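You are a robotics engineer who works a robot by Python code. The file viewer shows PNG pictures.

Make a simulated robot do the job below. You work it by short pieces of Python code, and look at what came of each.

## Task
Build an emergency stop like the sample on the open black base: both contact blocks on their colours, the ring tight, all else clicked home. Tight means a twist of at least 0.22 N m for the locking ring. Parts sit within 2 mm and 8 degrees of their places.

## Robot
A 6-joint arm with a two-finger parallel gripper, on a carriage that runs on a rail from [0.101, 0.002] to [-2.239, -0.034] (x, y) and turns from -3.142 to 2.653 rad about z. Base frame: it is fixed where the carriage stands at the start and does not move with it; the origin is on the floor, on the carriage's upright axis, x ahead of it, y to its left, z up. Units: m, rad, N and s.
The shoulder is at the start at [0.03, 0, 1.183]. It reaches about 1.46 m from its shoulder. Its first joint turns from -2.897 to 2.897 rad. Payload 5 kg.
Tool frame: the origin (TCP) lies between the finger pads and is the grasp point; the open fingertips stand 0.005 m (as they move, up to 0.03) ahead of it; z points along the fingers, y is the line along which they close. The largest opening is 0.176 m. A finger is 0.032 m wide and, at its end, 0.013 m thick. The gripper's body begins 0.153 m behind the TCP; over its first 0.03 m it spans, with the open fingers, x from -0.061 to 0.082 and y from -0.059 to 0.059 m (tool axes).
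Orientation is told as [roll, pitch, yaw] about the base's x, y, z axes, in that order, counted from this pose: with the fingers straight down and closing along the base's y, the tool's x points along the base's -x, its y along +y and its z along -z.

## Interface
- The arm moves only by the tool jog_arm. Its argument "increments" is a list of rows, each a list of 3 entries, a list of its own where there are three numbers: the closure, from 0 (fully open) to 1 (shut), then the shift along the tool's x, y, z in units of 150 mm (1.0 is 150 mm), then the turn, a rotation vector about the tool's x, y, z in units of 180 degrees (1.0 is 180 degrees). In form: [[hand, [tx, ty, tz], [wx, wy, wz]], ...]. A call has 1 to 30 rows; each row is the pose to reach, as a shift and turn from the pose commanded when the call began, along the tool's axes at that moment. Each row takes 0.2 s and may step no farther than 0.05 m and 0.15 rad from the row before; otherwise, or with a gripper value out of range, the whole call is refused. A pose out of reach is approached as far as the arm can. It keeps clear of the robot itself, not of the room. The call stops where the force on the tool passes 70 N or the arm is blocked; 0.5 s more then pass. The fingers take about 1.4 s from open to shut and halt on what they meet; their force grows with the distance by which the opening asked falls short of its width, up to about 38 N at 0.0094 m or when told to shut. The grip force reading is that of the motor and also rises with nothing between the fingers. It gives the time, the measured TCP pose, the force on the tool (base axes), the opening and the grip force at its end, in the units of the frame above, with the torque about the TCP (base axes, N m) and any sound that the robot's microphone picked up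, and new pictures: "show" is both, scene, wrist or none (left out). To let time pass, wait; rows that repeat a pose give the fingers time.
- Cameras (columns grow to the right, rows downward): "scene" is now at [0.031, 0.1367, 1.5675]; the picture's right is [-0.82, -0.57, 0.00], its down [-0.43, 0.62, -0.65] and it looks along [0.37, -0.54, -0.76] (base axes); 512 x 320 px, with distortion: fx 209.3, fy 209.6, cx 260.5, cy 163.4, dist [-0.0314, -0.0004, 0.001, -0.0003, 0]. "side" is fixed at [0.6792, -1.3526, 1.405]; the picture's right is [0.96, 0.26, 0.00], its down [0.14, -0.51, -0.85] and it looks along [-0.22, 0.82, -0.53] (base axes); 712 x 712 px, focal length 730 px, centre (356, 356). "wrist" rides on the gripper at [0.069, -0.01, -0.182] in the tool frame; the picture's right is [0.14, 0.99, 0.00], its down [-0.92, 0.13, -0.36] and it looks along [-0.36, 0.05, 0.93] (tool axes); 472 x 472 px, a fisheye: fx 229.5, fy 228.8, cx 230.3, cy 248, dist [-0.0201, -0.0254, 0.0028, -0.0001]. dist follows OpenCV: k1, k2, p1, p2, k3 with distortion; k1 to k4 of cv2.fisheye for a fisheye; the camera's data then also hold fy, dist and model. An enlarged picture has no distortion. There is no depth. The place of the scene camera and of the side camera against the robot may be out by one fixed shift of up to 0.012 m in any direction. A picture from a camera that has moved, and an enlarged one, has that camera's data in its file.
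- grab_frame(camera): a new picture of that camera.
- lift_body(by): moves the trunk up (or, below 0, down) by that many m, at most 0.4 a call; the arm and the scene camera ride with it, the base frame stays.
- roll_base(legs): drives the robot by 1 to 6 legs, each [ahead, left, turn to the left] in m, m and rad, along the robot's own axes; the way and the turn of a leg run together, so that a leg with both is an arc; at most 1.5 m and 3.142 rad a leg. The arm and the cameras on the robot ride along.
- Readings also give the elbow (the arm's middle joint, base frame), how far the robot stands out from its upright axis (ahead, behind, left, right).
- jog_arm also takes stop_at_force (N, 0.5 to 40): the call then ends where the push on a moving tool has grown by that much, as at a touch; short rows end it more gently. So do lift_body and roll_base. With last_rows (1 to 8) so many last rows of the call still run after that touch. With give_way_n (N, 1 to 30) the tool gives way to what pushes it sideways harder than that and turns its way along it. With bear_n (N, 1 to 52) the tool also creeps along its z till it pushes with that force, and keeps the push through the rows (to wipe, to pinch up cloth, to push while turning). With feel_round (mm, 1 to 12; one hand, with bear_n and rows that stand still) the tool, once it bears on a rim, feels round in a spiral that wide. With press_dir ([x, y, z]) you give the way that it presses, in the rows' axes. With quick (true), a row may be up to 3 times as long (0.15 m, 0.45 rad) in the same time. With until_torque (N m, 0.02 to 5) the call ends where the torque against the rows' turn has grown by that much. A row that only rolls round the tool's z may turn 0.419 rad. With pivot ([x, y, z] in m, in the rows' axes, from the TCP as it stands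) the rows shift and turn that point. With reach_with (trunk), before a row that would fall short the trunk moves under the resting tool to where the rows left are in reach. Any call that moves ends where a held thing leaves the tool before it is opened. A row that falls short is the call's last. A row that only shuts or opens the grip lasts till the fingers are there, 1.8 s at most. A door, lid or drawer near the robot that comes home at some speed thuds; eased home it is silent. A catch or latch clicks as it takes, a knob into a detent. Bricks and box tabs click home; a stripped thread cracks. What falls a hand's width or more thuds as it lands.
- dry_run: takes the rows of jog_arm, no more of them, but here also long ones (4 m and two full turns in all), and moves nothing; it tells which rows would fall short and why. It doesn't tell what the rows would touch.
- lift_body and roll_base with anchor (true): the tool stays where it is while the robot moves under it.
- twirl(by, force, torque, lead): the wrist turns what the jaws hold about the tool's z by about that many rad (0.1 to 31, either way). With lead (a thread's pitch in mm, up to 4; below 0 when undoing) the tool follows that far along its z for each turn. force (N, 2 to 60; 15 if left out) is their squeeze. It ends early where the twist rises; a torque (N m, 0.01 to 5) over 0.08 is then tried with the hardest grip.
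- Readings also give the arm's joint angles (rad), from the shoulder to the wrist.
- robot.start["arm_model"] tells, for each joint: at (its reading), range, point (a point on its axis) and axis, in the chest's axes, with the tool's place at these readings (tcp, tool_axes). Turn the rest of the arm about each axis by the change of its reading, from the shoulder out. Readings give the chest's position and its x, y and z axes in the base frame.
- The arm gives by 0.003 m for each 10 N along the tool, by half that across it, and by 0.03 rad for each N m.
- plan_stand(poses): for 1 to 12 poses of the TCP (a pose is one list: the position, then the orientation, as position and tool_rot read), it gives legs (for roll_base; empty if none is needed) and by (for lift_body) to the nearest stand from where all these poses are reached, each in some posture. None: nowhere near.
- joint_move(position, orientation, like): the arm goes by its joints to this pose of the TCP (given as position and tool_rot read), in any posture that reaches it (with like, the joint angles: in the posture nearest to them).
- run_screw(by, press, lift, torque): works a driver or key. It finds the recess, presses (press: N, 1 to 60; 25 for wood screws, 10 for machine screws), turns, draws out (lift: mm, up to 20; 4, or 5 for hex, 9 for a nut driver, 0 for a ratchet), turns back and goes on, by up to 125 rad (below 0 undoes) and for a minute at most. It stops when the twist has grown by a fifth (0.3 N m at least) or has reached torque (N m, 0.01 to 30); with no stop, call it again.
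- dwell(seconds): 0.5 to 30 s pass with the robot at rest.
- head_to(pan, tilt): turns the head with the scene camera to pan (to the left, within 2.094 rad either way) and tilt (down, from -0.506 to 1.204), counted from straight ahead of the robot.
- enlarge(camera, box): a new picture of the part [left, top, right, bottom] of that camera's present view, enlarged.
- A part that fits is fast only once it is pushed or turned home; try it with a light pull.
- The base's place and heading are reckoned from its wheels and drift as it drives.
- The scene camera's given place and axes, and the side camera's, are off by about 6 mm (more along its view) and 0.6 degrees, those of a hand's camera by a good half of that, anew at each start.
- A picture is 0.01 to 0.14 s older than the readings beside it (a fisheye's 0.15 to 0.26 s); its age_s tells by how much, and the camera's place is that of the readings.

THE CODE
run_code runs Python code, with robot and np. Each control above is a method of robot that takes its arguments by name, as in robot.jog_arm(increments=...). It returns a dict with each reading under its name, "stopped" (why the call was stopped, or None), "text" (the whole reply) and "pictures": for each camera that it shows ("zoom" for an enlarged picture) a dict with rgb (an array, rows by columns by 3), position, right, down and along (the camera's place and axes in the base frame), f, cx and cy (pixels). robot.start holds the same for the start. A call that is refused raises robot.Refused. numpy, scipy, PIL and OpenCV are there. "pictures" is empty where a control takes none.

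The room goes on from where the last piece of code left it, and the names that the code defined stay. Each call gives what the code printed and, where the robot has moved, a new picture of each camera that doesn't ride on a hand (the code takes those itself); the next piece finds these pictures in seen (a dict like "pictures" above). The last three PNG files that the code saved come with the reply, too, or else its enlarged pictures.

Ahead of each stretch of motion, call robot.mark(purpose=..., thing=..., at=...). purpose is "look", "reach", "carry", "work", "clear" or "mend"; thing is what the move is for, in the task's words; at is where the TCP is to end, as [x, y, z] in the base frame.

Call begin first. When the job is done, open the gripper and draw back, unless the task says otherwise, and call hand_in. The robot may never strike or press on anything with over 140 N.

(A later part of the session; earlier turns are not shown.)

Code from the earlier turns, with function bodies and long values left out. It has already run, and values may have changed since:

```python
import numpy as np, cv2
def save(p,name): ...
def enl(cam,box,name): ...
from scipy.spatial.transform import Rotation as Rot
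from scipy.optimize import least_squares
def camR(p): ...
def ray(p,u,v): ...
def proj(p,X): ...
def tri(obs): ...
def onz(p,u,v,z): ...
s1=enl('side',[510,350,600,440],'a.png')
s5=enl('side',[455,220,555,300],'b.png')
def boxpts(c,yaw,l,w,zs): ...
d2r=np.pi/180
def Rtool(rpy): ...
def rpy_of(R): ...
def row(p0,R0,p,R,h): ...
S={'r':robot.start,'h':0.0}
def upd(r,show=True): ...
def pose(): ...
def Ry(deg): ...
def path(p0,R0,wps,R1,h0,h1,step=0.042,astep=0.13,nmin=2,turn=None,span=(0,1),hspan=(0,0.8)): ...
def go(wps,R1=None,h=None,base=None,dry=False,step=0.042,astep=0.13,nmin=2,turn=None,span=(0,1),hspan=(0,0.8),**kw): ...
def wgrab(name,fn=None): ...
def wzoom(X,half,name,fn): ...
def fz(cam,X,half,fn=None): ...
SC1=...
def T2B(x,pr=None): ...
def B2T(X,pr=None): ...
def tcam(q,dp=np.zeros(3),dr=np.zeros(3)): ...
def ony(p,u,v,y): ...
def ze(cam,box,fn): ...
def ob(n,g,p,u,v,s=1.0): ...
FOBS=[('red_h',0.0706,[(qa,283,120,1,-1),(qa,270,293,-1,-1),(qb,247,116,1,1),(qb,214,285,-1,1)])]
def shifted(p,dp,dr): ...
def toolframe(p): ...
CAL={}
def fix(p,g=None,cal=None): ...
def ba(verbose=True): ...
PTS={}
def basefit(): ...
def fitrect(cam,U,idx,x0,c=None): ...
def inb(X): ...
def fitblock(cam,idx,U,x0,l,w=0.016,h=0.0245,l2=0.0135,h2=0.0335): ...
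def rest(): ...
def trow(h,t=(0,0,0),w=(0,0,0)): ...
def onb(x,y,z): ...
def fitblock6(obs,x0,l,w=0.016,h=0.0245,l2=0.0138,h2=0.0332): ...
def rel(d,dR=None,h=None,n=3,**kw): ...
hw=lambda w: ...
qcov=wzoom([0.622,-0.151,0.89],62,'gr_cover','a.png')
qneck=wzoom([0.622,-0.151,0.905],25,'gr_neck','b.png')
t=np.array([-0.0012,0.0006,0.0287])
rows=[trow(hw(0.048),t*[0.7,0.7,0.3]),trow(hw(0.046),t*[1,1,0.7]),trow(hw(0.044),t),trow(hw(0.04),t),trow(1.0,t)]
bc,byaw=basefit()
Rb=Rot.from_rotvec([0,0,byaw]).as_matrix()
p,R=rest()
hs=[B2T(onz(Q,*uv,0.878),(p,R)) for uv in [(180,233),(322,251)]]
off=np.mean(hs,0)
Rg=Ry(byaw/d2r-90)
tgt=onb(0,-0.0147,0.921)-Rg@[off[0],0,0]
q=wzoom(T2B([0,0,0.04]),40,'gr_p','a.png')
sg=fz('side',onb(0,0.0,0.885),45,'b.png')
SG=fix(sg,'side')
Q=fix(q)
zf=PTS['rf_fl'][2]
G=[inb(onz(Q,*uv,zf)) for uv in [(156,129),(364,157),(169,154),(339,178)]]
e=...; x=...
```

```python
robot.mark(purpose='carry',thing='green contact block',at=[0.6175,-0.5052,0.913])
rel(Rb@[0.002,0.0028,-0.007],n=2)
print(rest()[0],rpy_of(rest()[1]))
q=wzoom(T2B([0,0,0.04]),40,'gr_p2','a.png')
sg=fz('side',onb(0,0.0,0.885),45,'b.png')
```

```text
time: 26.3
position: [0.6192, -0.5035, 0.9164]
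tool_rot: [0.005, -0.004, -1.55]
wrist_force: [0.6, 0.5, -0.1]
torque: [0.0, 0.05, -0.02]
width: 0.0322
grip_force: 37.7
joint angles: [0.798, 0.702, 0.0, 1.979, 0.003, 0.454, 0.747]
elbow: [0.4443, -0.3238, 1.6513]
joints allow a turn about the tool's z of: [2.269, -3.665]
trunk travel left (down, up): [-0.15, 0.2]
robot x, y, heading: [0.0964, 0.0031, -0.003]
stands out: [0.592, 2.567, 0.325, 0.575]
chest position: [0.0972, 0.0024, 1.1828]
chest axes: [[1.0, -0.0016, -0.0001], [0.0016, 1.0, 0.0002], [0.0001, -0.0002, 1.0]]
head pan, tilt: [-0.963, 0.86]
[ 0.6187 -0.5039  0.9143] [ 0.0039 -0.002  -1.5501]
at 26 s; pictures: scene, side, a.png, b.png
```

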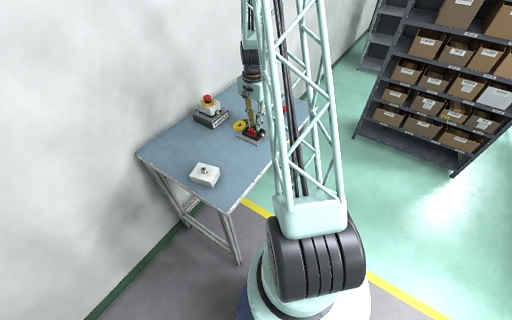

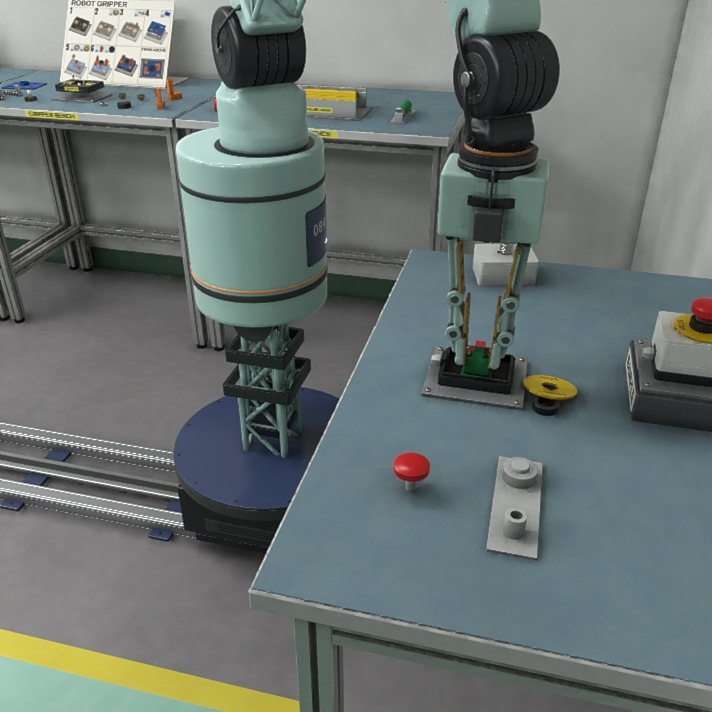

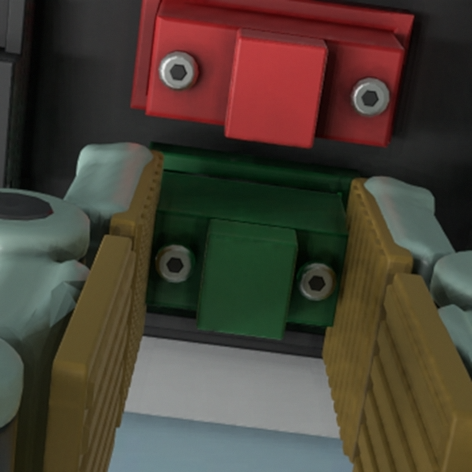

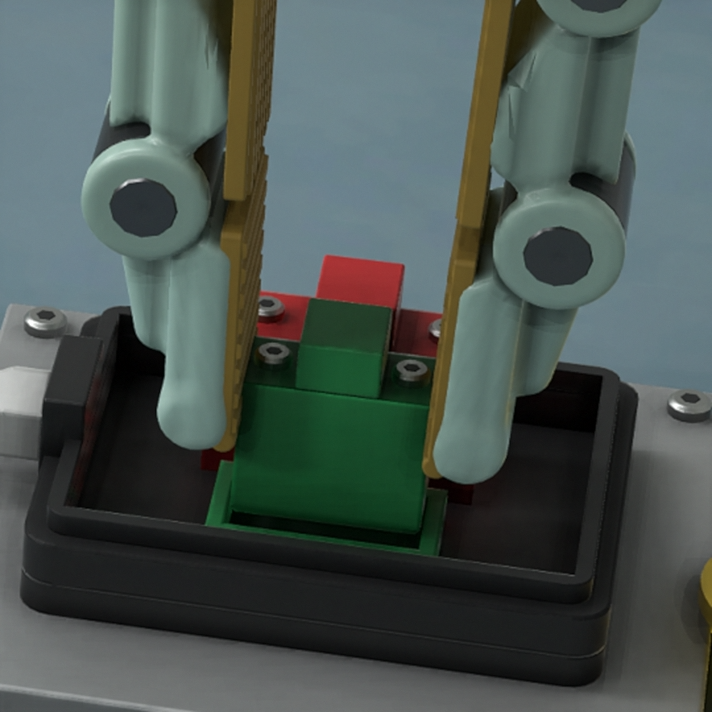

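```python
SG=fix(sg,'side'); Q=fix(q)
rs=[inb(onz(Q,*uv,0.8902)) for uv in [(178,71),(371,98)]]
Q=shifted(Q,Rb@(np.array([-0.0004,0.0143,0.8902])-np.mean(rs,0)),np.zeros(3))
gs=np.mean([inb(tri([(Q,*a),(SG,*b)])[0]) for a,b in [((175,264),(274,351)),((317,284),(411,369))]],0); print(gs)
d=np.clip(np.array([-0.0003,-0.0149])-gs[:2],-0.002,0.002); print(d)
p,R=rest()
robot.mark(purpose='work',thing='green contact block',at=[0.6177,-0.5052,0.906])
r=upd(robot.jog_arm(increments=[trow(1.0,R.T@Rb@[d[0],d[1],0])]*3,bear_n=22,feel_round=3))
print(rest()[0],rpy_of(rest()[1]))
if 'snap' in r['text'] or 'click' in r['text']:
    r=upd(robot.jog_arm(increments=[trow(1.0,(0,0,-0.0015)),trow(1.0,(0,0,-0.0028)),trow(1.0,(0,0,-0.0028)),trow(1.0,(0,0,-0.0028))],stop_at_force=7))
    print(rest()[0])
q=wzoom(T2B([0,0,0.04]),40,'gr_p3','a.png')
sg=fz('side',onb(0,0.0,0.885),45,'b.png')
```

```text
[-0.0004 -0.0148  0.8987]
[ 0.0001 -0.0001]
time: 31.3
position: [0.6185, -0.5047, 0.9072]
tool_rot: [0.005, 0.0, -1.552]
wrist_force: [1.3, -1.0, 2.0]
mean force: [0.17, 0.31, 8.43]
torque: [0.01, -0.02, -0.02]
width: 0.0322
grip_force: 37.0
joint angles: [0.801, 0.714, 0.0, 1.974, 0.01, 0.45, 0.74]
elbow: [0.4442, -0.3302, 1.6477]
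joints allow a turn about the tool's z of: [2.269, -3.665]
the tool went since the first touch: [0.0, -0.0025, -0.0069]
trunk travel left (down, up): [-0.15, 0.2]
robot x, y, heading: [0.0964, 0.0031, -0.003]
stands out: [0.592, 2.567, 0.325, 0.579]
chest position: [0.0971, 0.0023, 1.1826]
chest axes: [[1.0, -0.0017, 0.0], [0.0017, 1.0, 0.0002], [0.0, -0.0002, 1.0]]
head pan, tilt: [-0.963, 0.86]
heard: snap
stopped in row 3: it sank and bears again, or is held from two sides; the commanded pose is now the measured one
[ 0.6177 -0.5061  0.907 ] [ 0.0023  0.0022 -1.5521]
time: 32.7
position: [0.6186, -0.5047, 0.9072]
tool_rot: [0.003, -0.001, -1.552]
wrist_force: [0.4, 0.7, 0.2]
mean force: [-0.57, 0.32, -4.23]
torque: [0.11, -0.02, -0.04]
width: 0.0322
grip_force: 37.2
joint angles: [0.801, 0.714, 0.0, 1.974, 0.007, 0.452, 0.744]
elbow: [0.4442, -0.3302, 1.6477]
joints allow a turn about the tool's z of: [2.269, -3.665]
trunk travel left (down, up): [-0.15, 0.2]
robot x, y, heading: [0.0964, 0.0031, -0.003]
stands out: [0.593, 2.567, 0.325, 0.579]
chest position: [0.0972, 0.0026, 1.1828]
chest axes: [[1.0, -0.0017, -0.0001], [0.0017, 1.0, -0.0001], [0.0001, 0.0001, 1.0]]
head pan, tilt: [-0.963, 0.86]
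stopped in row 4: the force on the tool changed by as much as was asked; the commanded pose now lies on the row's line, as far along as the tool got
[ 0.6178 -0.5061  0.907 ]
at 33 s; pictures: scene, side, a.png, b.png
```

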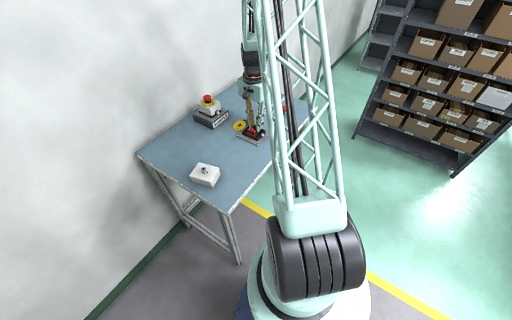

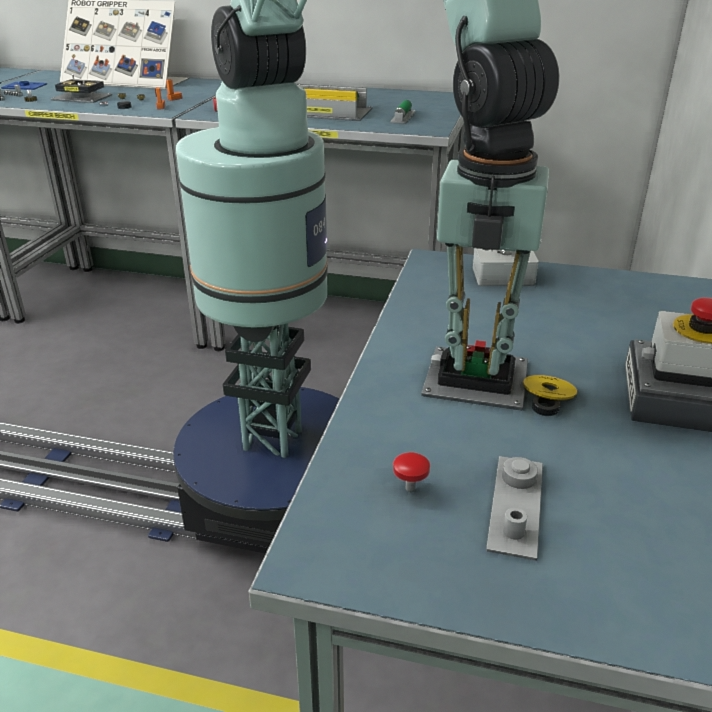

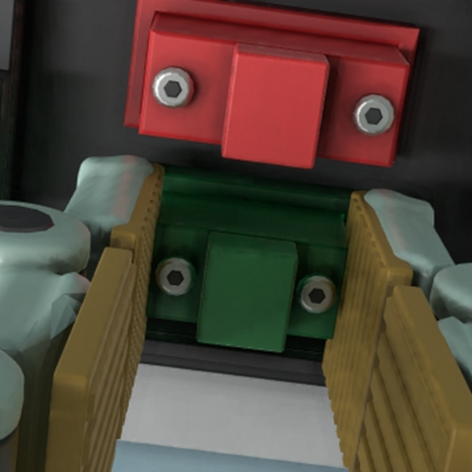

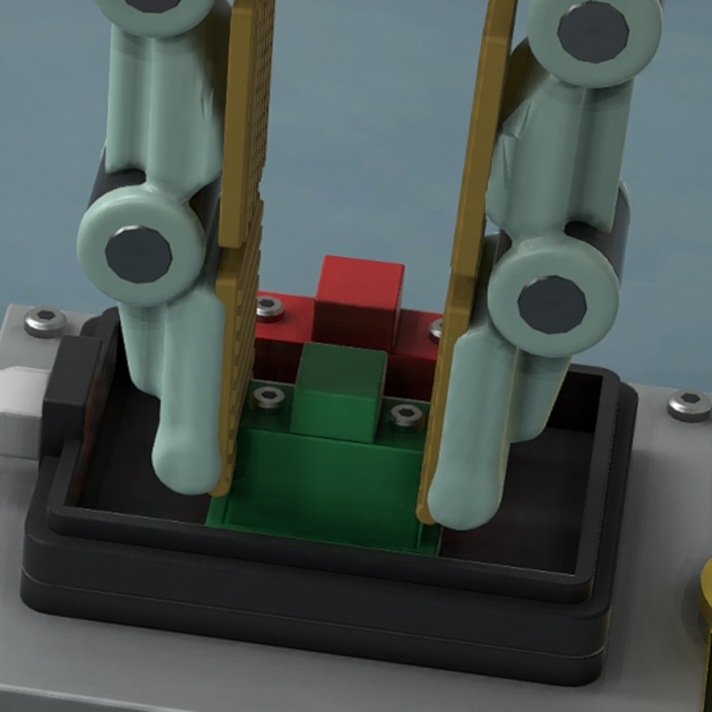

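```python
Q=fix(q); SG=fix(sg,'side')
print('green screws',[inb(tri([(Q,*a),(SG,*b)])[0]) for a,b in [((175,277),(269,396)),((318,296),(406,413))]])
print('red screws',[inb(tri([(Q,*a),(SG,*b)])[0]) for a,b in [((173,88),(266,305)),((374,115),(446,328))]])
qp=wzoom([0.716,-0.505,0.862],45,'pl_a','a.png')
sp=fz('side',[0.715,-0.53,0.865],40,'b.png')
save(SC1['plate'],'c.png')
```

```text
green screws [array([-0.0115, -0.0155,  0.8902]), array([ 0.0117, -0.0156,  0.8904])]
red screws [array([-0.0155,  0.0146,  0.89  ]), array([0.0156, 0.0147, 0.89  ])]
at 33 s; pictures: a.png, b.png, c.png
```

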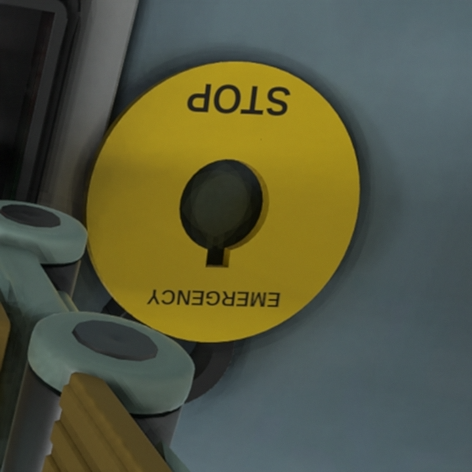

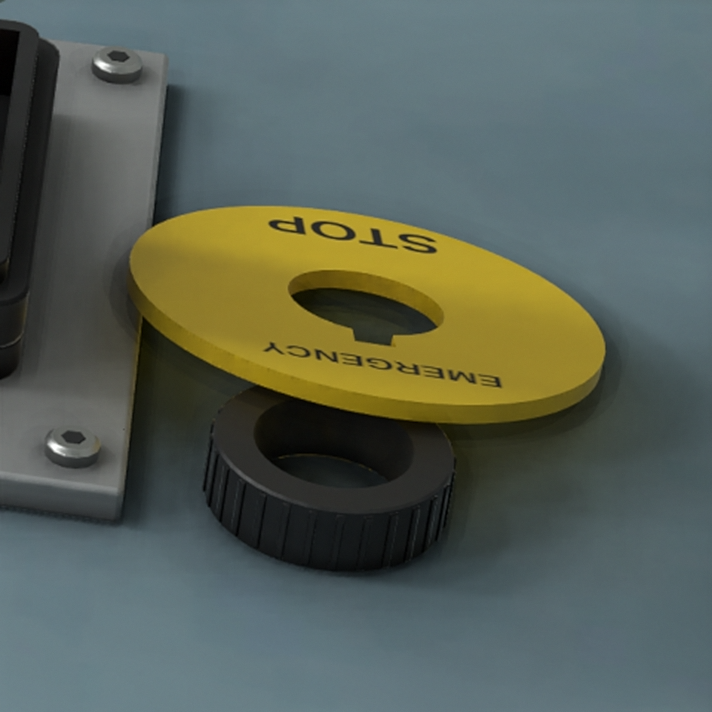

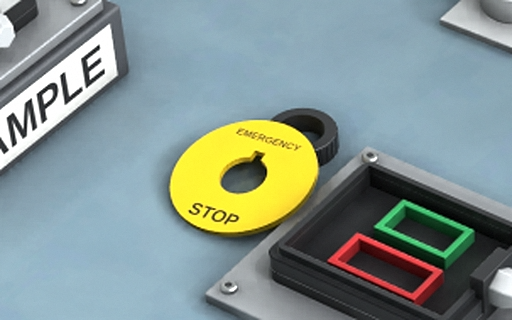

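```python
from scipy.spatial import ConvexHull
def ymask(p):
    hsv=cv2.cvtColor(cv2.GaussianBlur(p['rgb'],(3,3),0),cv2.COLOR_RGB2HSV)
    return ((hsv[...,0]>=22)&(hsv[...,0]<=32)&(hsv[...,1]>150)&(hsv[...,2]>55)).astype(np.uint8)
def outline(m,seed,n=120):
    nl,lab=cv2.connectedComponents(m); m=(lab==lab[seed[1],seed[0]]).astype(np.uint8)
    c=max(cv2.findContours(m,cv2.RETR_EXTERNAL,cv2.CHAIN_APPROX_NONE)[0],key=len)[:,0,:].astype(float)
    return c[::max(1,len(c)//n)]
def hulld(P,U):
    eq=ConvexHull(P).equations; return (U@eq[:,:2].T+eq[:,2]).max(1)
th=np.linspace(0,2*np.pi,120,endpoint=False)
def circ(c,R,r,z): return np.c_[r*np.cos(th),r*np.sin(th),np.full_like(th,z)]@R.T+c
ob_=[(fix(qp),outline(ymask(qp),(300,200))),(fix(sp,'side'),outline(ymask(sp),(520,330))),(fix(s1,'side'),outline(ymask(s1),(450,300)))]
def res(x):
    R=Rot.from_rotvec([x[3],x[4],0]).as_matrix(); P=np.r_[circ(x[:3],R,x[5],0),circ(x[:3],R,x[5],-x[6])]
    return np.concatenate([hulld(proj(c,P),U)+0.5 for c,U in ob_])
r=least_squares(res,[0.715,-0.5,0.862,-0.2,0,0.033,0.003],loss='soft_l1',x_scale=[.001]*3+[.02,.02,.001,.001]); xp=r.x; print(xp,np.median(np.abs(r.fun)))
Rp=Rot.from_rotvec([xp[3],xp[4],0]).as_matrix(); npl=Rp[:,2]; print('normal',npl,np.degrees(np.arccos(npl[2])),np.degrees(np.arctan2(npl[1],npl[0])))
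def onpl(c,u,v,X=None,n=None):
    X=xp[:3] if X is None else X; n=npl if n is None else n
    o,d=ray(c,u,v); return o+d*((X-o)@n)/(d@n)
for uv in [(206,267),(229,267),(208,249),(231,247),(222,160),(179,205),(269,205)]:
    X=onpl(fix(qp),*uv); print(uv,Rp.T@(X-xp[:3]))
for a in range(0,360,30): print(a,xp[:3]+Rp@[xp[5]*np.cos(a*d2r),xp[5]*np.sin(a*d2r),0])
# ring
SP=fix(sp,'side')
Ut=np.array([(210,432),(222,464),(255,491),(300,509),(350,514),(400,508),(440,490),(455,462),(445,432),(232,398)],float)
Ub=np.array([(206,497),(225,535),(270,560),(330,571),(390,567),(430,545)],float)
Ui=np.array([(254,435),(270,464),(305,482),(350,488),(390,480),(413,455),(400,425)],float)
for zt in [0.8505,0.852]:
  def res(x):
    c=np.array([x[0],x[1],zt]); I=np.eye(3)
    return np.r_[hulld(proj(SP,circ(c,I,x[2],x[3])),Ut),hulld(proj(SP,circ(c,I,x[2],0)),Ub),hulld(proj(SP,circ(c,I,x[4],x[3])),Ui)]
  r=least_squares(res,[0.711,-0.54,0.0165,0.011,0.011],x_scale=0.001); print('ring',r.x,np.abs(r.fun).max())
print('base plate edge',inb(onz(SP,165,55,0.8555)),inb(onz(SP,123,490,0.8555)), inb(onz(SP,120,520,0.851)))
```

```text
[ 0.7163 -0.4983  0.8594 -0.1864  0.0516  0.035   0.003 ] 0.3982981993305259
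normal [0.0513 0.1852 0.9814] 11.07987133171831 74.51232675381726
(206, 267) [-0.0012 -0.0159  0.    ]
(229, 267) [ 0.0048 -0.0151 -0.    ]
(208, 249) [-0.0017 -0.0113  0.    ]
(231, 247) [ 0.0041 -0.01   -0.    ]
(222, 160) [-0.0031  0.011  -0.    ]
(179, 205) [-0.0116 -0.0014 -0.    ]
(269, 205) [0.0115 0.0017 0.    ]
0 [ 0.7513 -0.4984  0.8576]
30 [ 0.7465 -0.4812  0.8546]
60 [ 0.7336 -0.4685  0.8528]
90 [ 0.7161 -0.4638  0.8529]
120 [ 0.6986 -0.4684  0.8546]
150 [ 0.6859 -0.4809  0.8577]
180 [ 0.6813 -0.4981  0.8612]
210 [ 0.6861 -0.5153  0.8642]
240 [ 0.6989 -0.528   0.8659]
270 [ 0.7165 -0.5327  0.8659]
300 [ 0.7339 -0.5282  0.8641]
330 [ 0.7467 -0.5156  0.8611]
ring [ 0.7132 -0.5392  0.0172  0.0103  0.0112] 3.4773546937212743
ring [ 0.7131 -0.5414  0.0172  0.0103  0.0112] 3.477354692902388
base plate edge [0.0656 0.0614 0.8555] [ 0.0662 -0.0614  0.8555] [ 0.0664 -0.0626  0.851 ]
at 33 s; pictures: none, as the robot has not moved
```

```python
def rrect(l,w,rc,n=10):
    P=[]
    for k,(a,b) in enumerate([(1,1),(-1,1),(-1,-1),(1,-1)]):
        t=np.linspace(0,np.pi/2,n)+k*np.pi/2
        P.append(np.c_[a*(l/2-rc)+rc*np.cos(t),b*(w/2-rc)+rc*np.sin(t)])
    return np.concatenate(P)
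def rr3(c,R,l,w,rc,z): P=rrect(l,w,rc); return np.c_[P,np.full(len(P),z)]@R.T+c
def gmask(p,smax=45,vmin=70):
    hsv=cv2.cvtColor(cv2.GaussianBlur(p['rgb'],(3,3),0),cv2.COLOR_RGB2HSV); a=cv2.GaussianBlur(p['rgb'],(3,3),0).astype(int)
    return ((a[...,2]-a[...,0]<6)&(hsv[...,2]>vmin)).astype(np.uint8)
ob('neck','w:gr_h',qneck,243,261); ba(False); print(PTS['neck'])
QC=fix(qcov,'w:gr_h'); S5=fix(s5,'side')
Uc=outline(gmask(qcov),(230,260))
Us_top=np.array([(160,241),(250,241),(480,241),(515,241),(545,272),(580,334),(590,371),(500,373),(400,373),(300,373),(205,373),(170,343),(147,283),(140,252)],float)
Us_bot=np.array([(127,411),(140,455),(160,517),(190,540),(300,540),(450,539),(555,539),(573,527)],float)
def res(x):
    R=Rot.from_rotvec([0,0,x[3]]).as_matrix(); T=rr3(x[:3],R,x[4],x[5],x[6],x[7]); B=rr3(x[:3],R,x[4],x[5],x[6],0)
    return np.r_[hulld(proj(QC,np.r_[T,B]),Uc)+0.5,hulld(proj(S5,T),Us_top),hulld(proj(S5,B),Us_bot)]
r=least_squares(res,[0.622,-0.151,0.851,0.25,0.096,0.076,0.006,0.042],loss='soft_l1',x_scale=[.001]*3+[.02]+[.001]*4); xc=r.x; print(xc,np.median(np.abs(r.fun)),np.abs(r.fun).max(),xc[3]/d2r)
QN=fix(qneck,'w:gr_h'); Rc=Rot.from_rotvec([0,0,xc[3]]).as_matrix()
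for z in [0.003,0.004]: print([Rc.T@(onz(QN,*uv,xc[2]+xc[7]+z)-xc[:3]) for uv in [(110,317),(117,346),(134,306),(141,336)]])
print([np.linalg.norm((onz(QN,*uv,PTS['neck'][2])-PTS['neck'])[:2]) for uv in [(315,248),(174,275),(250,176),(225,345),(283,256),(204,268)]])
print('key',Rc.T@(tri([(QN,113,331),(S5,303,294)])[0]-xc[:3]))
# base body
SG=fix(sg,'side')
Ub=np.array([(22,590),(40,613),(150,628),(400,662),(575,685),(603,670)],float); Ut=np.array([(25,540),(638,400),(622,382),(100,312)],float)
def res(x):
    c=np.r_[bc[:2],0]; return np.r_[hulld(proj(SG,rr3(c,Rb,x[0],x[1],0.006,0.8555)),Ub),hulld(proj(SG,rr3(c,Rb,x[0],x[1],0.006,x[2])),Ut)]
r=least_squares(res,[0.096,0.076,0.868],x_scale=0.001); print('base body',r.x,r.fun)
print('rim inner',fitrect(SG,[(66,505),(575,576),(604,373),(120,315)],[0,1,2,3],[0.08,0.06,0.877]))
```

```text
[ 0.622  -0.152   0.9122]
[ 0.6221 -0.1521  0.8504  0.2651  0.0984  0.0784  0.0065  0.0437] 0.3589013671885546 6.251935306710628 15.188972139362377
[array([-0.0152,  0.0021,  0.0467]), array([-0.0152, -0.0023,  0.0467]), array([-0.0111,  0.0022,  0.0467]), array([-0.0111, -0.0024,  0.0467])]
[array([-0.0156,  0.002 ,  0.0477]), array([-0.0155, -0.0024,  0.0477]), array([-0.0115,  0.0021,  0.0477]), array([-0.0114, -0.0025,  0.0477])]
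[np.float64(0.010875563325427388), np.float64(0.010362359848529562), np.float64(0.01053454261917904), np.float64(0.010956080910186985), np.float64(0.006093926506429101), np.float64(0.005818385050942724)]
key [-0.0153  0.      0.0468]
base body [0.0987 0.0777 0.8696] [-3.6905 -0.822  -1.6597 -2.4719 -2.7137  0.7931  4.7329  0.026   0.3412
  3.7646]
rim inner (array([0.0852, 0.0653, 0.8739]), np.float64(2.290231107291447))
at 33 s; pictures: none, as the robot has not moved
```

```python
robot.mark(purpose='clear',thing='green contact block',at=[0.618,-0.506,0.95])
r=robot.jog_arm(increments=[trow(hw(0.042))]); S['h']=hw(0.042); upd(r,False)
p,R=rest()
robot.mark(purpose='reach',thing='cover',at=[float(xc[0]),float(xc[1]),0.925])
tg=np.array([xc[0],xc[1],0.928])
go([p+[0,0,0.035],p+[0.0,0.05,0.066],tg+[0,-0.06,0.045],tg+[0,-0.002,0.022],tg],Ry(xc[3]/d2r-180),hw(0.102),base=(p,R),span=(0.12,0.85),hspan=(0.12,0.7))
print(rest()[0],rpy_of(rest()[1]))
q=wzoom([xc[0],xc[1],0.89],85,'cv_h','a.png')
q2=wzoom(PTS['neck'],35,'cv_n','b.png')
```

```text
time: 37.0
position: [0.6223, -0.1493, 0.9309]
tool_rot: [-0.007, 0.002, -2.877]
wrist_force: [-0.9, 0.2, -0.2]
torque: [-0.11, -0.09, 0.0]
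width: 0.1018
grip_force: 0.1
joint angles: [0.298, 0.546, 0.0, 2.384, 0.03, 0.213, 2.548]
elbow: [0.4875, -0.1077, 1.7128]
joints allow a turn about the tool's z of: [0.349, -5.585]
trunk travel left (down, up): [-0.15, 0.2]
robot x, y, heading: [0.0964, 0.0032, -0.003]
stands out: [0.612, 2.567, 0.325, 0.247]
chest position: [0.0968, 0.0027, 1.1828]
chest axes: [[1.0, -0.0017, 0.0003], [0.0017, 1.0, -0.0001], [-0.0003, 0.0001, 1.0]]
head pan, tilt: [-0.963, 0.86]
[ 0.6211 -0.1478  0.9301] [-0.0072  0.0031 -2.877 ]
at 37 s; pictures: scene, side, a.png, b.png
```

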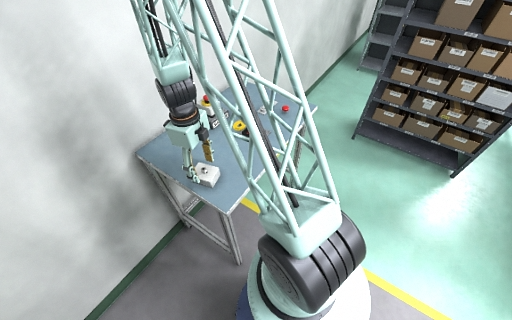

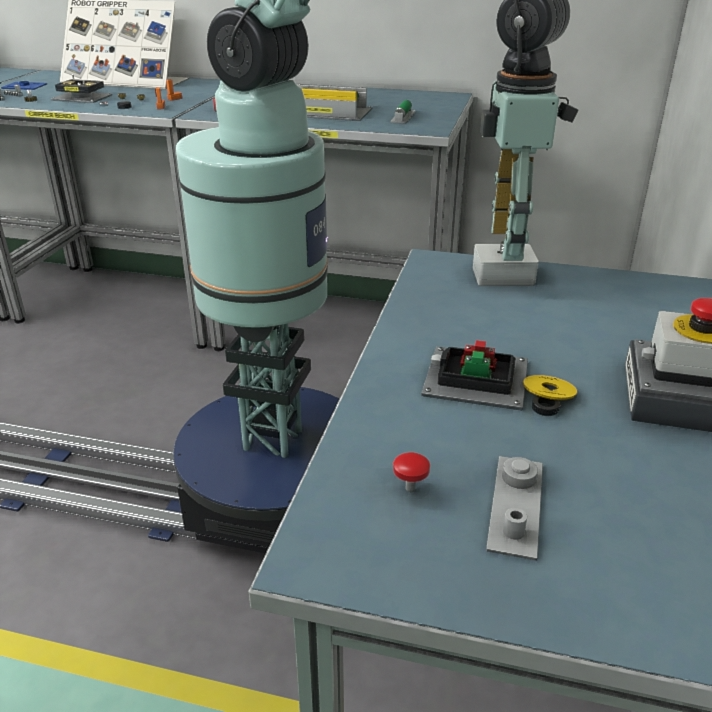

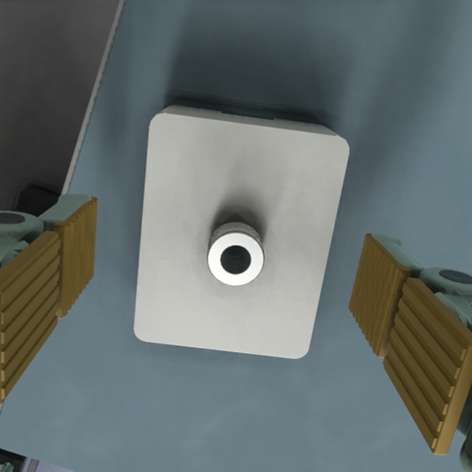

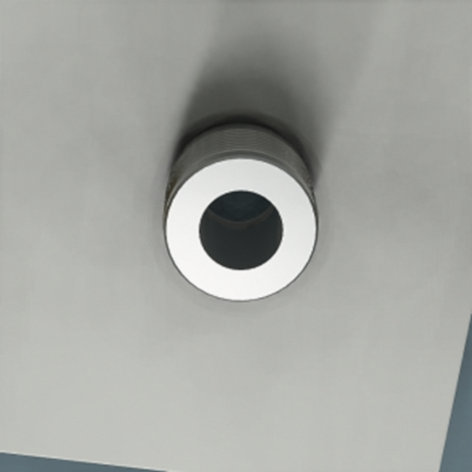

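```python
ob('neck','w:cv_h',q2,241,230)
FOBS.append(('cv_h',0.1018,[(q,98,197,1,-1),(q,93,276,-1,-1),(q,366,234,1,1),(q,348,308,-1,1)]))
ba(False); print(PTS['neck'],CAL['wrist'],CAL['w:cv_h'])
p,R=rest()
nk=B2T(onz(fix(q2),241,230,PTS['neck'][2]),(p,R)); print('neck in tool',nk)
E=[B2T(onz(fix(q),*uv,xc[2]+xc[7]),(p,R)) for uv in [(148,140),(134,320),(347,165),(311,340),(170,113),(330,135),(150,342),(290,358)]]; print(np.array(E))
print('yaw err',np.degrees(np.arctan2(E[0][1]-E[1][1],E[0][0]-E[1][0])),np.degrees(np.arctan2(E[2][1]-E[3][1],E[2][0]-E[3][0])))
for (uu,s) in [((98,197),-1),((366,234),1)]:
    print(ony(tcam(q,CAL['wrist'][:3],CAL['wrist'][3:]),*uu,s*0.0511))
```

```text
[ 0.622  -0.1512  0.9117] [-0.0019 -0.0027 -0.     -0.0031  0.0049  0.0012] [ 0.0001 -0.0005  0.     -0.0006 -0.0001  0.0002]
neck in tool [-0.      0.003   0.0184]
[[ 0.0374 -0.036   0.0364]
 [-0.0393 -0.0353  0.0362]
 [ 0.0385  0.0418  0.0359]
 [-0.0382  0.0424  0.0356]
 [ 0.0485 -0.0287  0.0364]
 [ 0.0488  0.0329  0.036 ]
 [-0.0489 -0.0275  0.0361]
 [-0.0482  0.0349  0.0357]]
yaw err -0.5413362290213953 -0.46640629856368887
[ 0.016  -0.0511  0.0224]
[0.0158 0.0511 0.0215]
at 37 s; pictures: none, as the robot has not moved
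```

```python
robot.mark(purpose='reach',thing='cover',at=[0.622,-0.1512,0.8945])
t=np.array([0,0.0025,0.0355]); w=np.array([0,0,-0.5*d2r])+R.T@np.array([0.004,-0.002,0])
rows=[trow(hw(0.098),t*[0.7,0.7,0.3],w*0.5),trow(hw(0.094),t*[1,1,0.7],w),trow(hw(0.09),t,w),trow(hw(0.085),t,w),trow(1.0,t,w)]
r=upd(robot.jog_arm(increments=rows)); S['h']=1.0
print(rest()[0],rpy_of(rest()[1]))
q=wzoom(T2B([0,0,0.0]),95,'cv_c','a.png')
q2=wzoom(PTS['neck'],35,'cv_cn','b.png')
```

```text
time: 39.5
position: [0.6242, -0.1525, 0.8959]
tool_rot: [-0.004, 0.003, -2.867]
wrist_force: [0.3, -0.9, 0.6]
mean force: [-0.39, 0.11, 0.37]
torque: [0.01, 0.01, 0.04]
width: 0.0777
grip_force: 37.4
joint angles: [0.304, 0.614, 0.0, 2.386, 0.051, 0.141, 2.513]
elbow: [0.5192, -0.121, 1.6902]
joints allow a turn about the tool's z of: [0.524, -5.585]
trunk travel left (down, up): [-0.15, 0.2]
robot x, y, heading: [0.0964, 0.0031, -0.003]
stands out: [0.614, 2.567, 0.325, 0.247]
chest position: [0.0971, 0.0025, 1.1828]
chest axes: [[1.0, -0.0017, 0.0], [0.0017, 1.0, 0.0], [0.0, 0.0, 1.0]]
head pan, tilt: [-0.963, 0.86]
[ 0.6242 -0.153   0.8938] [-0.0078  0.0031 -2.8679]
at 40 s; pictures: scene, side, a.png, b.png
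```

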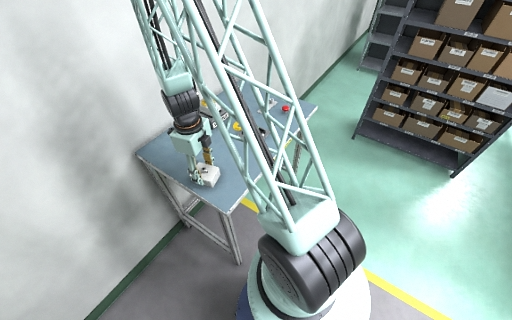

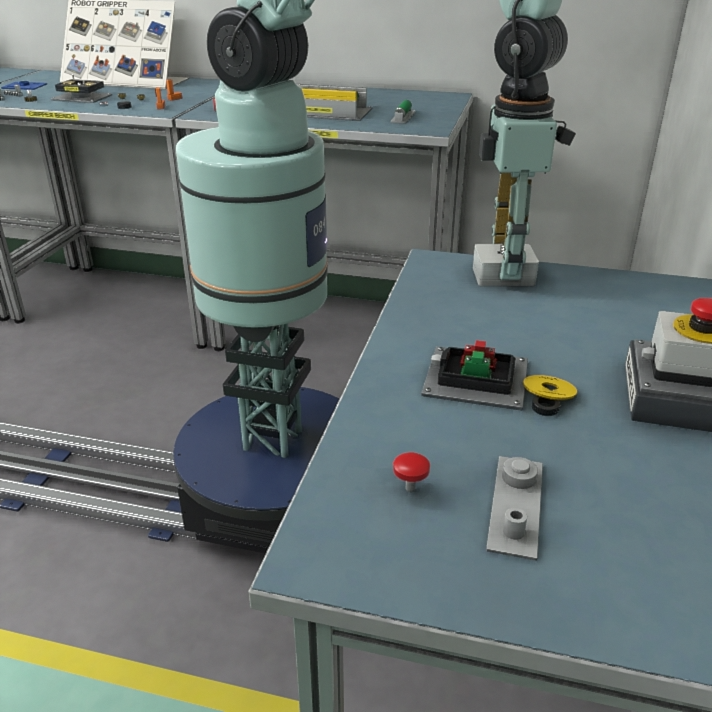

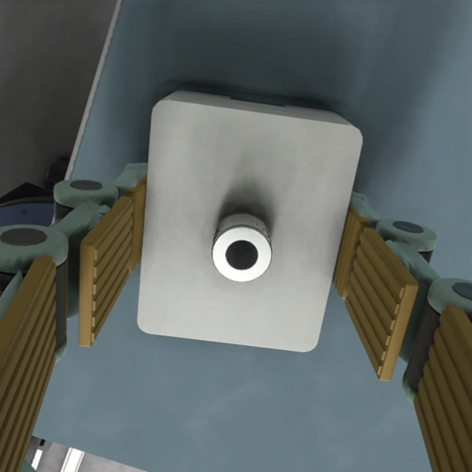

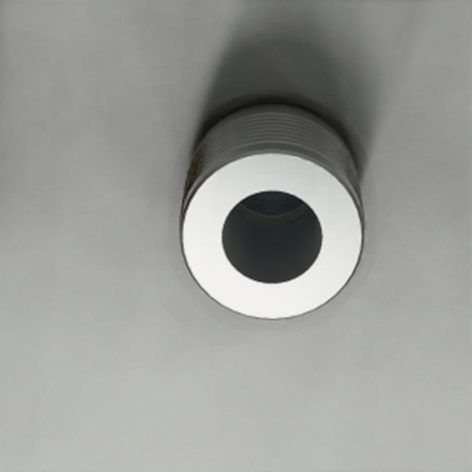

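```python
p,R=rest()
nk=B2T(onz(fix(q2),272,236,PTS['neck'][2]),(p,R)); print('neck in tool',nk)
bc,byaw=basefit(); Rb=Rot.from_rotvec([0,0,byaw]).as_matrix(); print(bc,byaw/d2r)
Rg=Ry(byaw/d2r)
tgt=onb(0,-0.0003,0.933)-Rg@[nk[0],nk[1],0]; print(tgt)
robot.mark(purpose='carry',thing='cover',at=[float(tgt[0]),float(tgt[1]),0.913])
wps=[p+[0,-0.003,0.035],p+[0,-0.07,0.078],tgt+[0,0.08,0.05],tgt+[0,0.003,0.035],tgt]
go(wps,Rg,1.0,base=(p,R),turn=165.2,span=(0.05,0.88),astep=0.145,dry=True)
```

```text
neck in tool [-0.0019 -0.0004 -0.0179]
[ 0.6176 -0.4904  0.8578] 0.9327491808676022
[ 0.6158 -0.4903  0.933 ]
26 every row is in reach
at 40 s; pictures: scene, side
```

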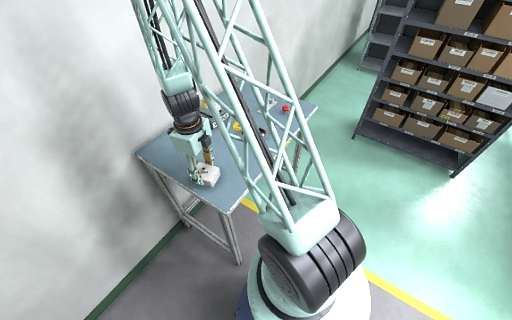

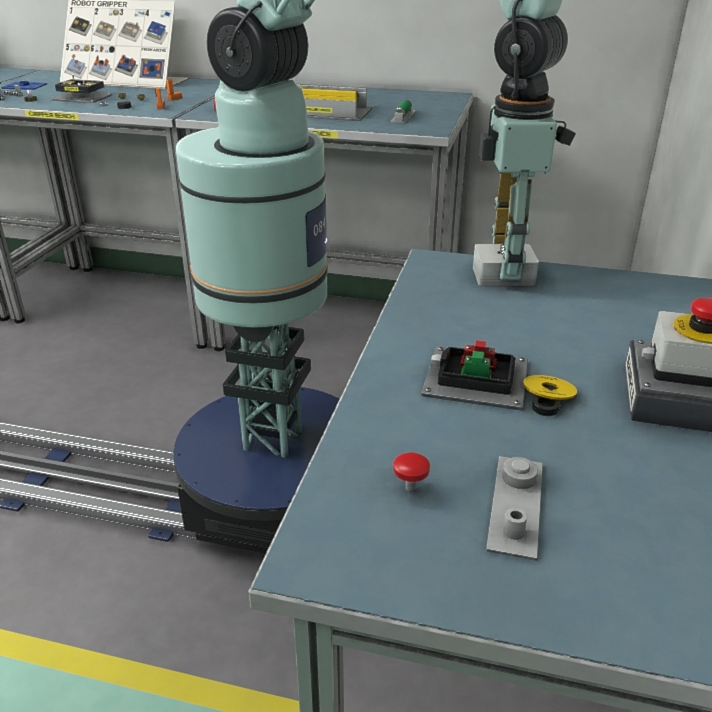

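```python
go(wps,Rg,1.0,base=(p,R),turn=165.2,span=(0.05,0.88),astep=0.145)
print(rest()[0],rpy_of(rest()[1]))
q=wzoom(T2B([0.015,0,0.03]),105,'cv_p','a.png')
q2=wzoom(onb(-0.055,0,0.88),65,'cv_p2','b.png')
sg=fz('side',onb(0,0.0,0.895),58,'c.png')
```

```text
time: 45.1
position: [0.6169, -0.4901, 0.9341]
tool_rot: [-0.002, 0.0, 0.015]
wrist_force: [0.0, 0.3, -0.3]
torque: [-0.02, -0.01, 0.01]
width: 0.0777
grip_force: 37.5
joint angles: [0.785, 0.67, 0.0, 1.995, 0.0, 0.475, -0.801]
elbow: [0.4376, -0.3093, 1.6629]
joints allow a turn about the tool's z of: [3.84, -2.094]
trunk travel left (down, up): [-0.15, 0.2]
robot x, y, heading: [0.0964, 0.0031, -0.003]
stands out: [0.593, 2.567, 0.325, 0.562]
chest position: [0.0972, 0.0025, 1.1828]
chest axes: [[1.0, -0.0017, 0.0], [0.0017, 1.0, 0.0], [0.0, 0.0, 1.0]]
head pan, tilt: [-0.963, 0.86]
[ 0.6177 -0.4909  0.9326] [-0.0012 -0.0011  0.013 ]
at 45 s; pictures: scene, side, a.png, b.png, c.png
```

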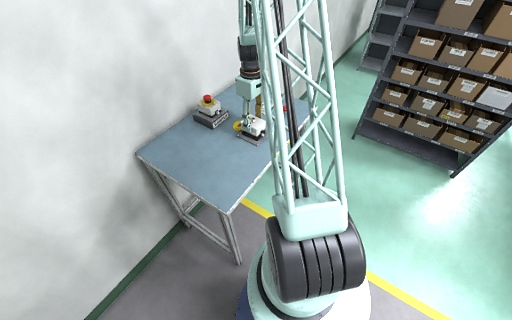

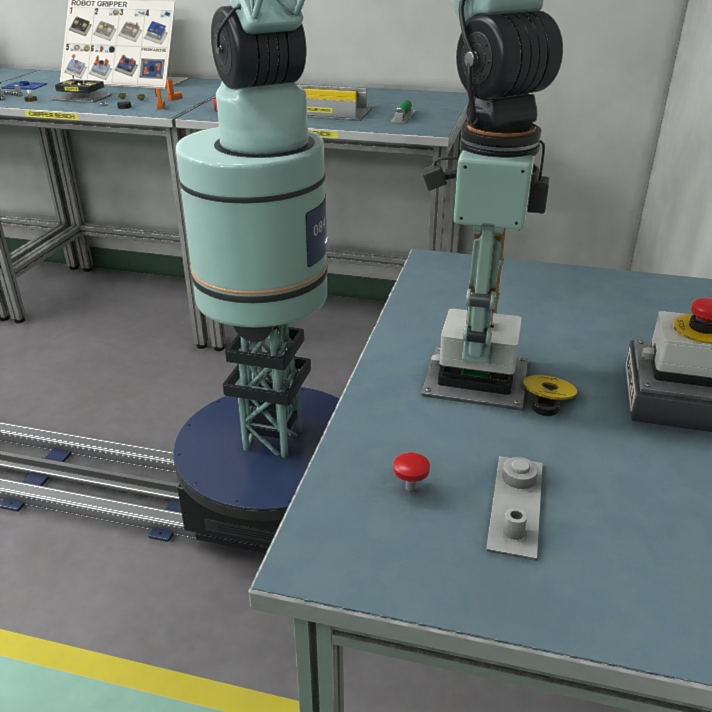

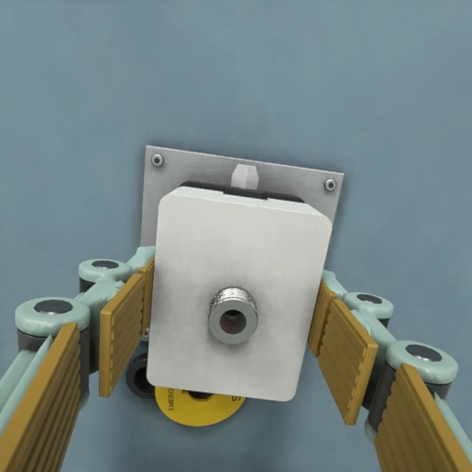

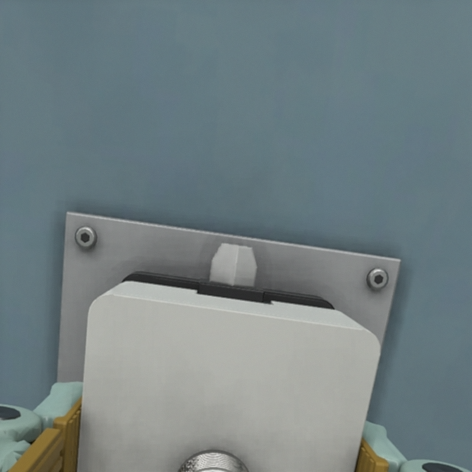

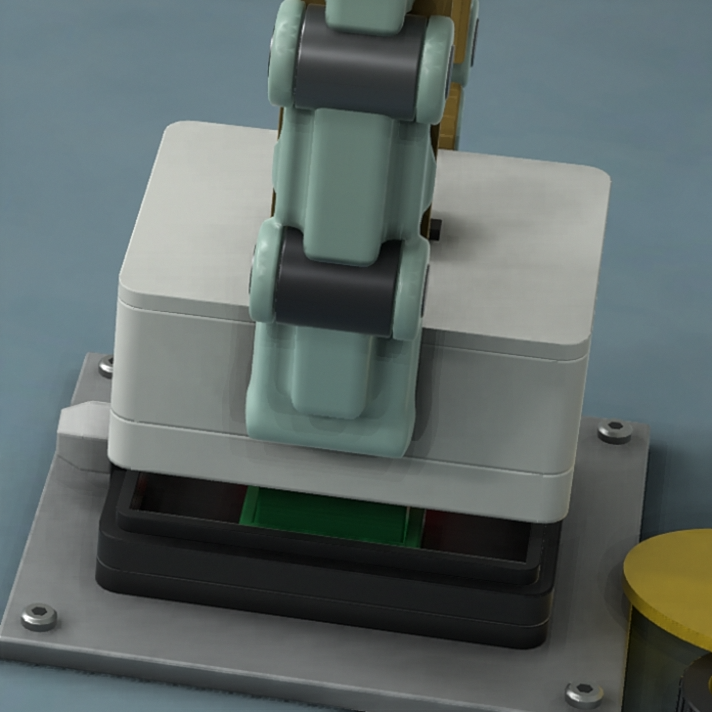

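```python
ob('sc_nl','w:cv_p',q2,85,236); ob('sc_fl','w:cv_p',q2,378,278)
ob('sc_nl','side',sg,39,613,2); ob('sc_nr','side',sg,584,691,2); ob('sc_fr','side',sg,614,428,2)
ba(False); bc,byaw=basefit(); Rb=Rot.from_rotvec([0,0,byaw]).as_matrix(); print(bc,byaw/d2r,CAL['w:cv_p'],CAL['wrist'])
Q=fix(q,'w:cv_p'); Q2=fix(q2,'w:cv_p'); SG=fix(sg,'side')
Uw=np.array([(158,210),(153,290),(148,365),(160,386),(220,393),(280,401),(299,385),(315,305),(331,230)],float)
Uw2=np.array([(88,315),(84,370),(82,400),(381,350),(373,395),(368,420)],float)
Ub2=np.array([(130,282),(190,290),(280,302),(325,309)],float)
Ust=np.array([(185,121),(270,128),(450,150),(585,166),(609,190),(600,260),(591,325),(160,140),(140,210),(121,275)],float)
Usb=np.array([(135,470),(250,485),(400,504),(540,521),(566,512),(108,452)],float)
def coverfit(x0,obs):
    def res(x):
        R=Rot.from_euler('xyz',x[3:]).as_matrix(); T=rr3(x[:3],R,0.098,0.078,0.0065,0.0437); B=rr3(x[:3],R,0.098,0.078,0.0065,0)
        return np.concatenate([hulld(proj(c,{'T':T,'B':B}[k]),U) for c,k,U in obs])
    r=least_squares(res,x0,x_scale=[.001]*3+[.02]*3); return r.x,r.fun
x,f=coverfit([0.618,-0.49,0.889,0,0,0.015],[(Q,'T',Uw),(Q2,'T',Uw2),(Q2,'B',Ub2),(SG,'T',Ust),(SG,'B',Usb)])
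print(x,np.round(f,1),inb(x[:3]),byaw)
print('neck',inb(onz(Q,233,322,x[2]+0.0613)))
print('base body edge',[inb(onz(Q2,*uv,0.8695)) for uv in [(140,272),(320,297)]])
```

```text
[ 0.6178 -0.4905  0.8575] 0.8673468973165517 [-0.0005  0.0005  0.0003  0.0009  0.0008  0.0002] [-0.0019 -0.0026 -0.0001 -0.0026  0.0048  0.0011]
[ 0.6188 -0.4895  0.8882  0.0179 -0.005   0.0149] [ 1.4  0.6  0.2  1.6  1.1  1.6  2.2  0.4 -0.2  1.6  1.6  1.4  1.6  3.1
  3.6 -1.3 -1.6 -0.7 -1.3 -0.3  0.8 -1.  -1.7 -0.2  0.2 -0.1  2.3  0.9
  0.   1.   1.1  0.7 -0.1  0.1  1.5] [0.001  0.001  0.8882] 0.015138059115130997
neck [0.0019 0.0001 0.9495]
base body edge [array([-0.0494, -0.0318,  0.8695]), array([-0.0496,  0.0314,  0.8695])]
at 45 s; pictures: none, as the robot has not moved
```

```python
robot.mark(purpose='carry',thing='cover',at=[0.6162,-0.4912,0.914])
p,R=rest()
ds=[[-0.001,-0.0004,-0.003]]+[[-0.0012,-0.0005,-0.003-0.003*i] for i in range(1,7)]
r=upd(robot.jog_arm(increments=[trow(1.0,R.T@Rb@d) for d in ds],stop_at_force=6))
print(rest()[0],rpy_of(rest()[1]))
q2=wzoom(onb(-0.055,0,0.88),65,'cv_p3','b.png')
sg=fz('side',onb(0,0.0,0.895),58,'c.png')
```

```text
time: 47.0
position: [0.6163, -0.4914, 0.9154]
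tool_rot: [-0.004, 0.001, 0.014]
wrist_force: [5.9, 0.8, -8.3]
torque: [-0.09, 0.03, -0.03]
width: 0.0777
grip_force: 37.5
joint angles: [0.785, 0.693, 0.0, 2.004, -0.005, 0.442, -0.794]
elbow: [0.4458, -0.3169, 1.6548]
joints allow a turn about the tool's z of: [3.84, -2.094]
trunk travel left (down, up): [-0.15, 0.2]
robot x, y, heading: [0.0965, 0.0031, -0.003]
stands out: [0.592, 2.568, 0.325, 0.561]
chest position: [0.0968, 0.0017, 1.1839]
chest axes: [[1.0, -0.0015, -0.0004], [0.0015, 1.0, 0.0001], [0.0004, -0.0001, 1.0]]
head pan, tilt: [-0.963, 0.86]
heard: snap
stopped in row 7: the force on the tool changed by as much as was asked; the commanded pose now lies on the row's line, as far along as the tool got
[ 0.617  -0.4899  0.9132] [-0.0043  0.0005  0.0155]
at 47 s; pictures: scene, side, b.png, c.png
```

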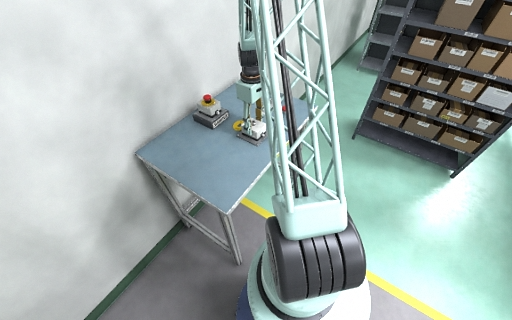

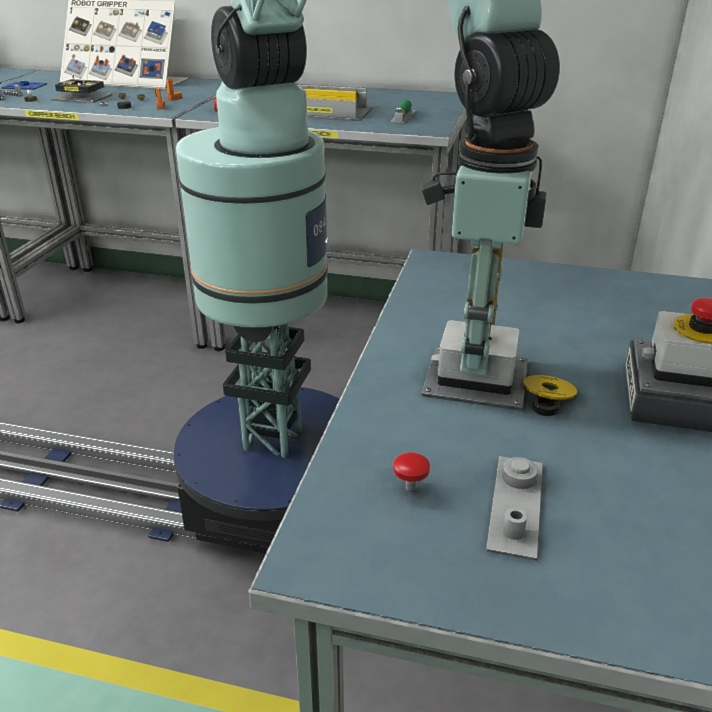

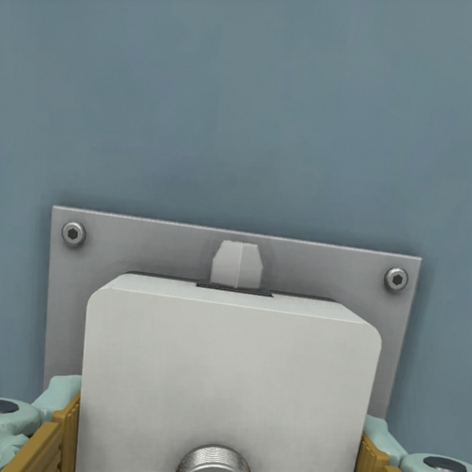

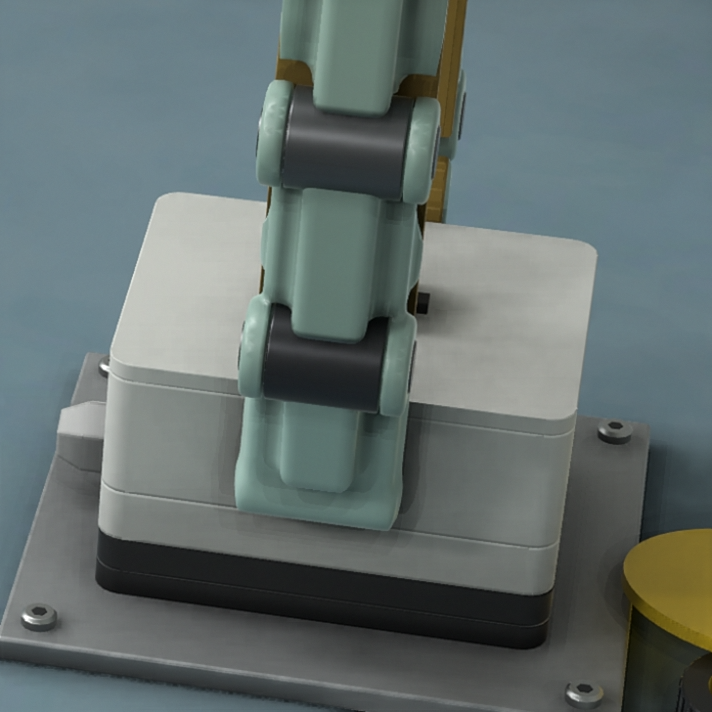

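```python
robot.mark(purpose='work',thing='cover',at=[0.6168,-0.4906,0.915])
r=upd(robot.jog_arm(increments=[trow(1.0,(0,0,-0.001)),trow(1.0,(0,0,-0.002)),trow(1.0,(0,0,-0.002)),trow(1.0,(0,0,-0.002))],stop_at_force=6))
print(rest()[0],rpy_of(rest()[1]))
sg=fz('side',onb(0,0.0,0.895),58,'c.png')
q2=wzoom(T2B([0,0,-0.018]),35,'cv_n2','b.png')
```

```text
time: 48.2
position: [0.6164, -0.4913, 0.9153]
tool_rot: [-0.004, 0.001, 0.014]
wrist_force: [1.2, 0.6, -3.1]
torque: [-0.05, -0.02, 0.0]
width: 0.0777
grip_force: 37.4
joint angles: [0.784, 0.695, 0.0, 2.002, -0.007, 0.442, -0.794]
elbow: [0.4477, -0.3167, 1.6518]
joints allow a turn about the tool's z of: [3.665, -2.094]
trunk travel left (down, up): [-0.15, 0.2]
robot x, y, heading: [0.0963, 0.0031, -0.003]
stands out: [0.592, 2.567, 0.325, 0.561]
chest position: [0.0963, 0.0018, 1.1841]
chest axes: [[1.0, -0.0018, -0.0001], [0.0018, 1.0, 0.0], [0.0001, 0.0, 1.0]]
head pan, tilt: [-0.963, 0.86]
stopped in row 3: the force on the tool changed by as much as was asked; the commanded pose now lies on the row's line, as far along as the tool got
[ 0.6171 -0.4898  0.9131] [-0.0044  0.0006  0.0154]
at 48 s; pictures: scene, side, c.png, b.png
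```

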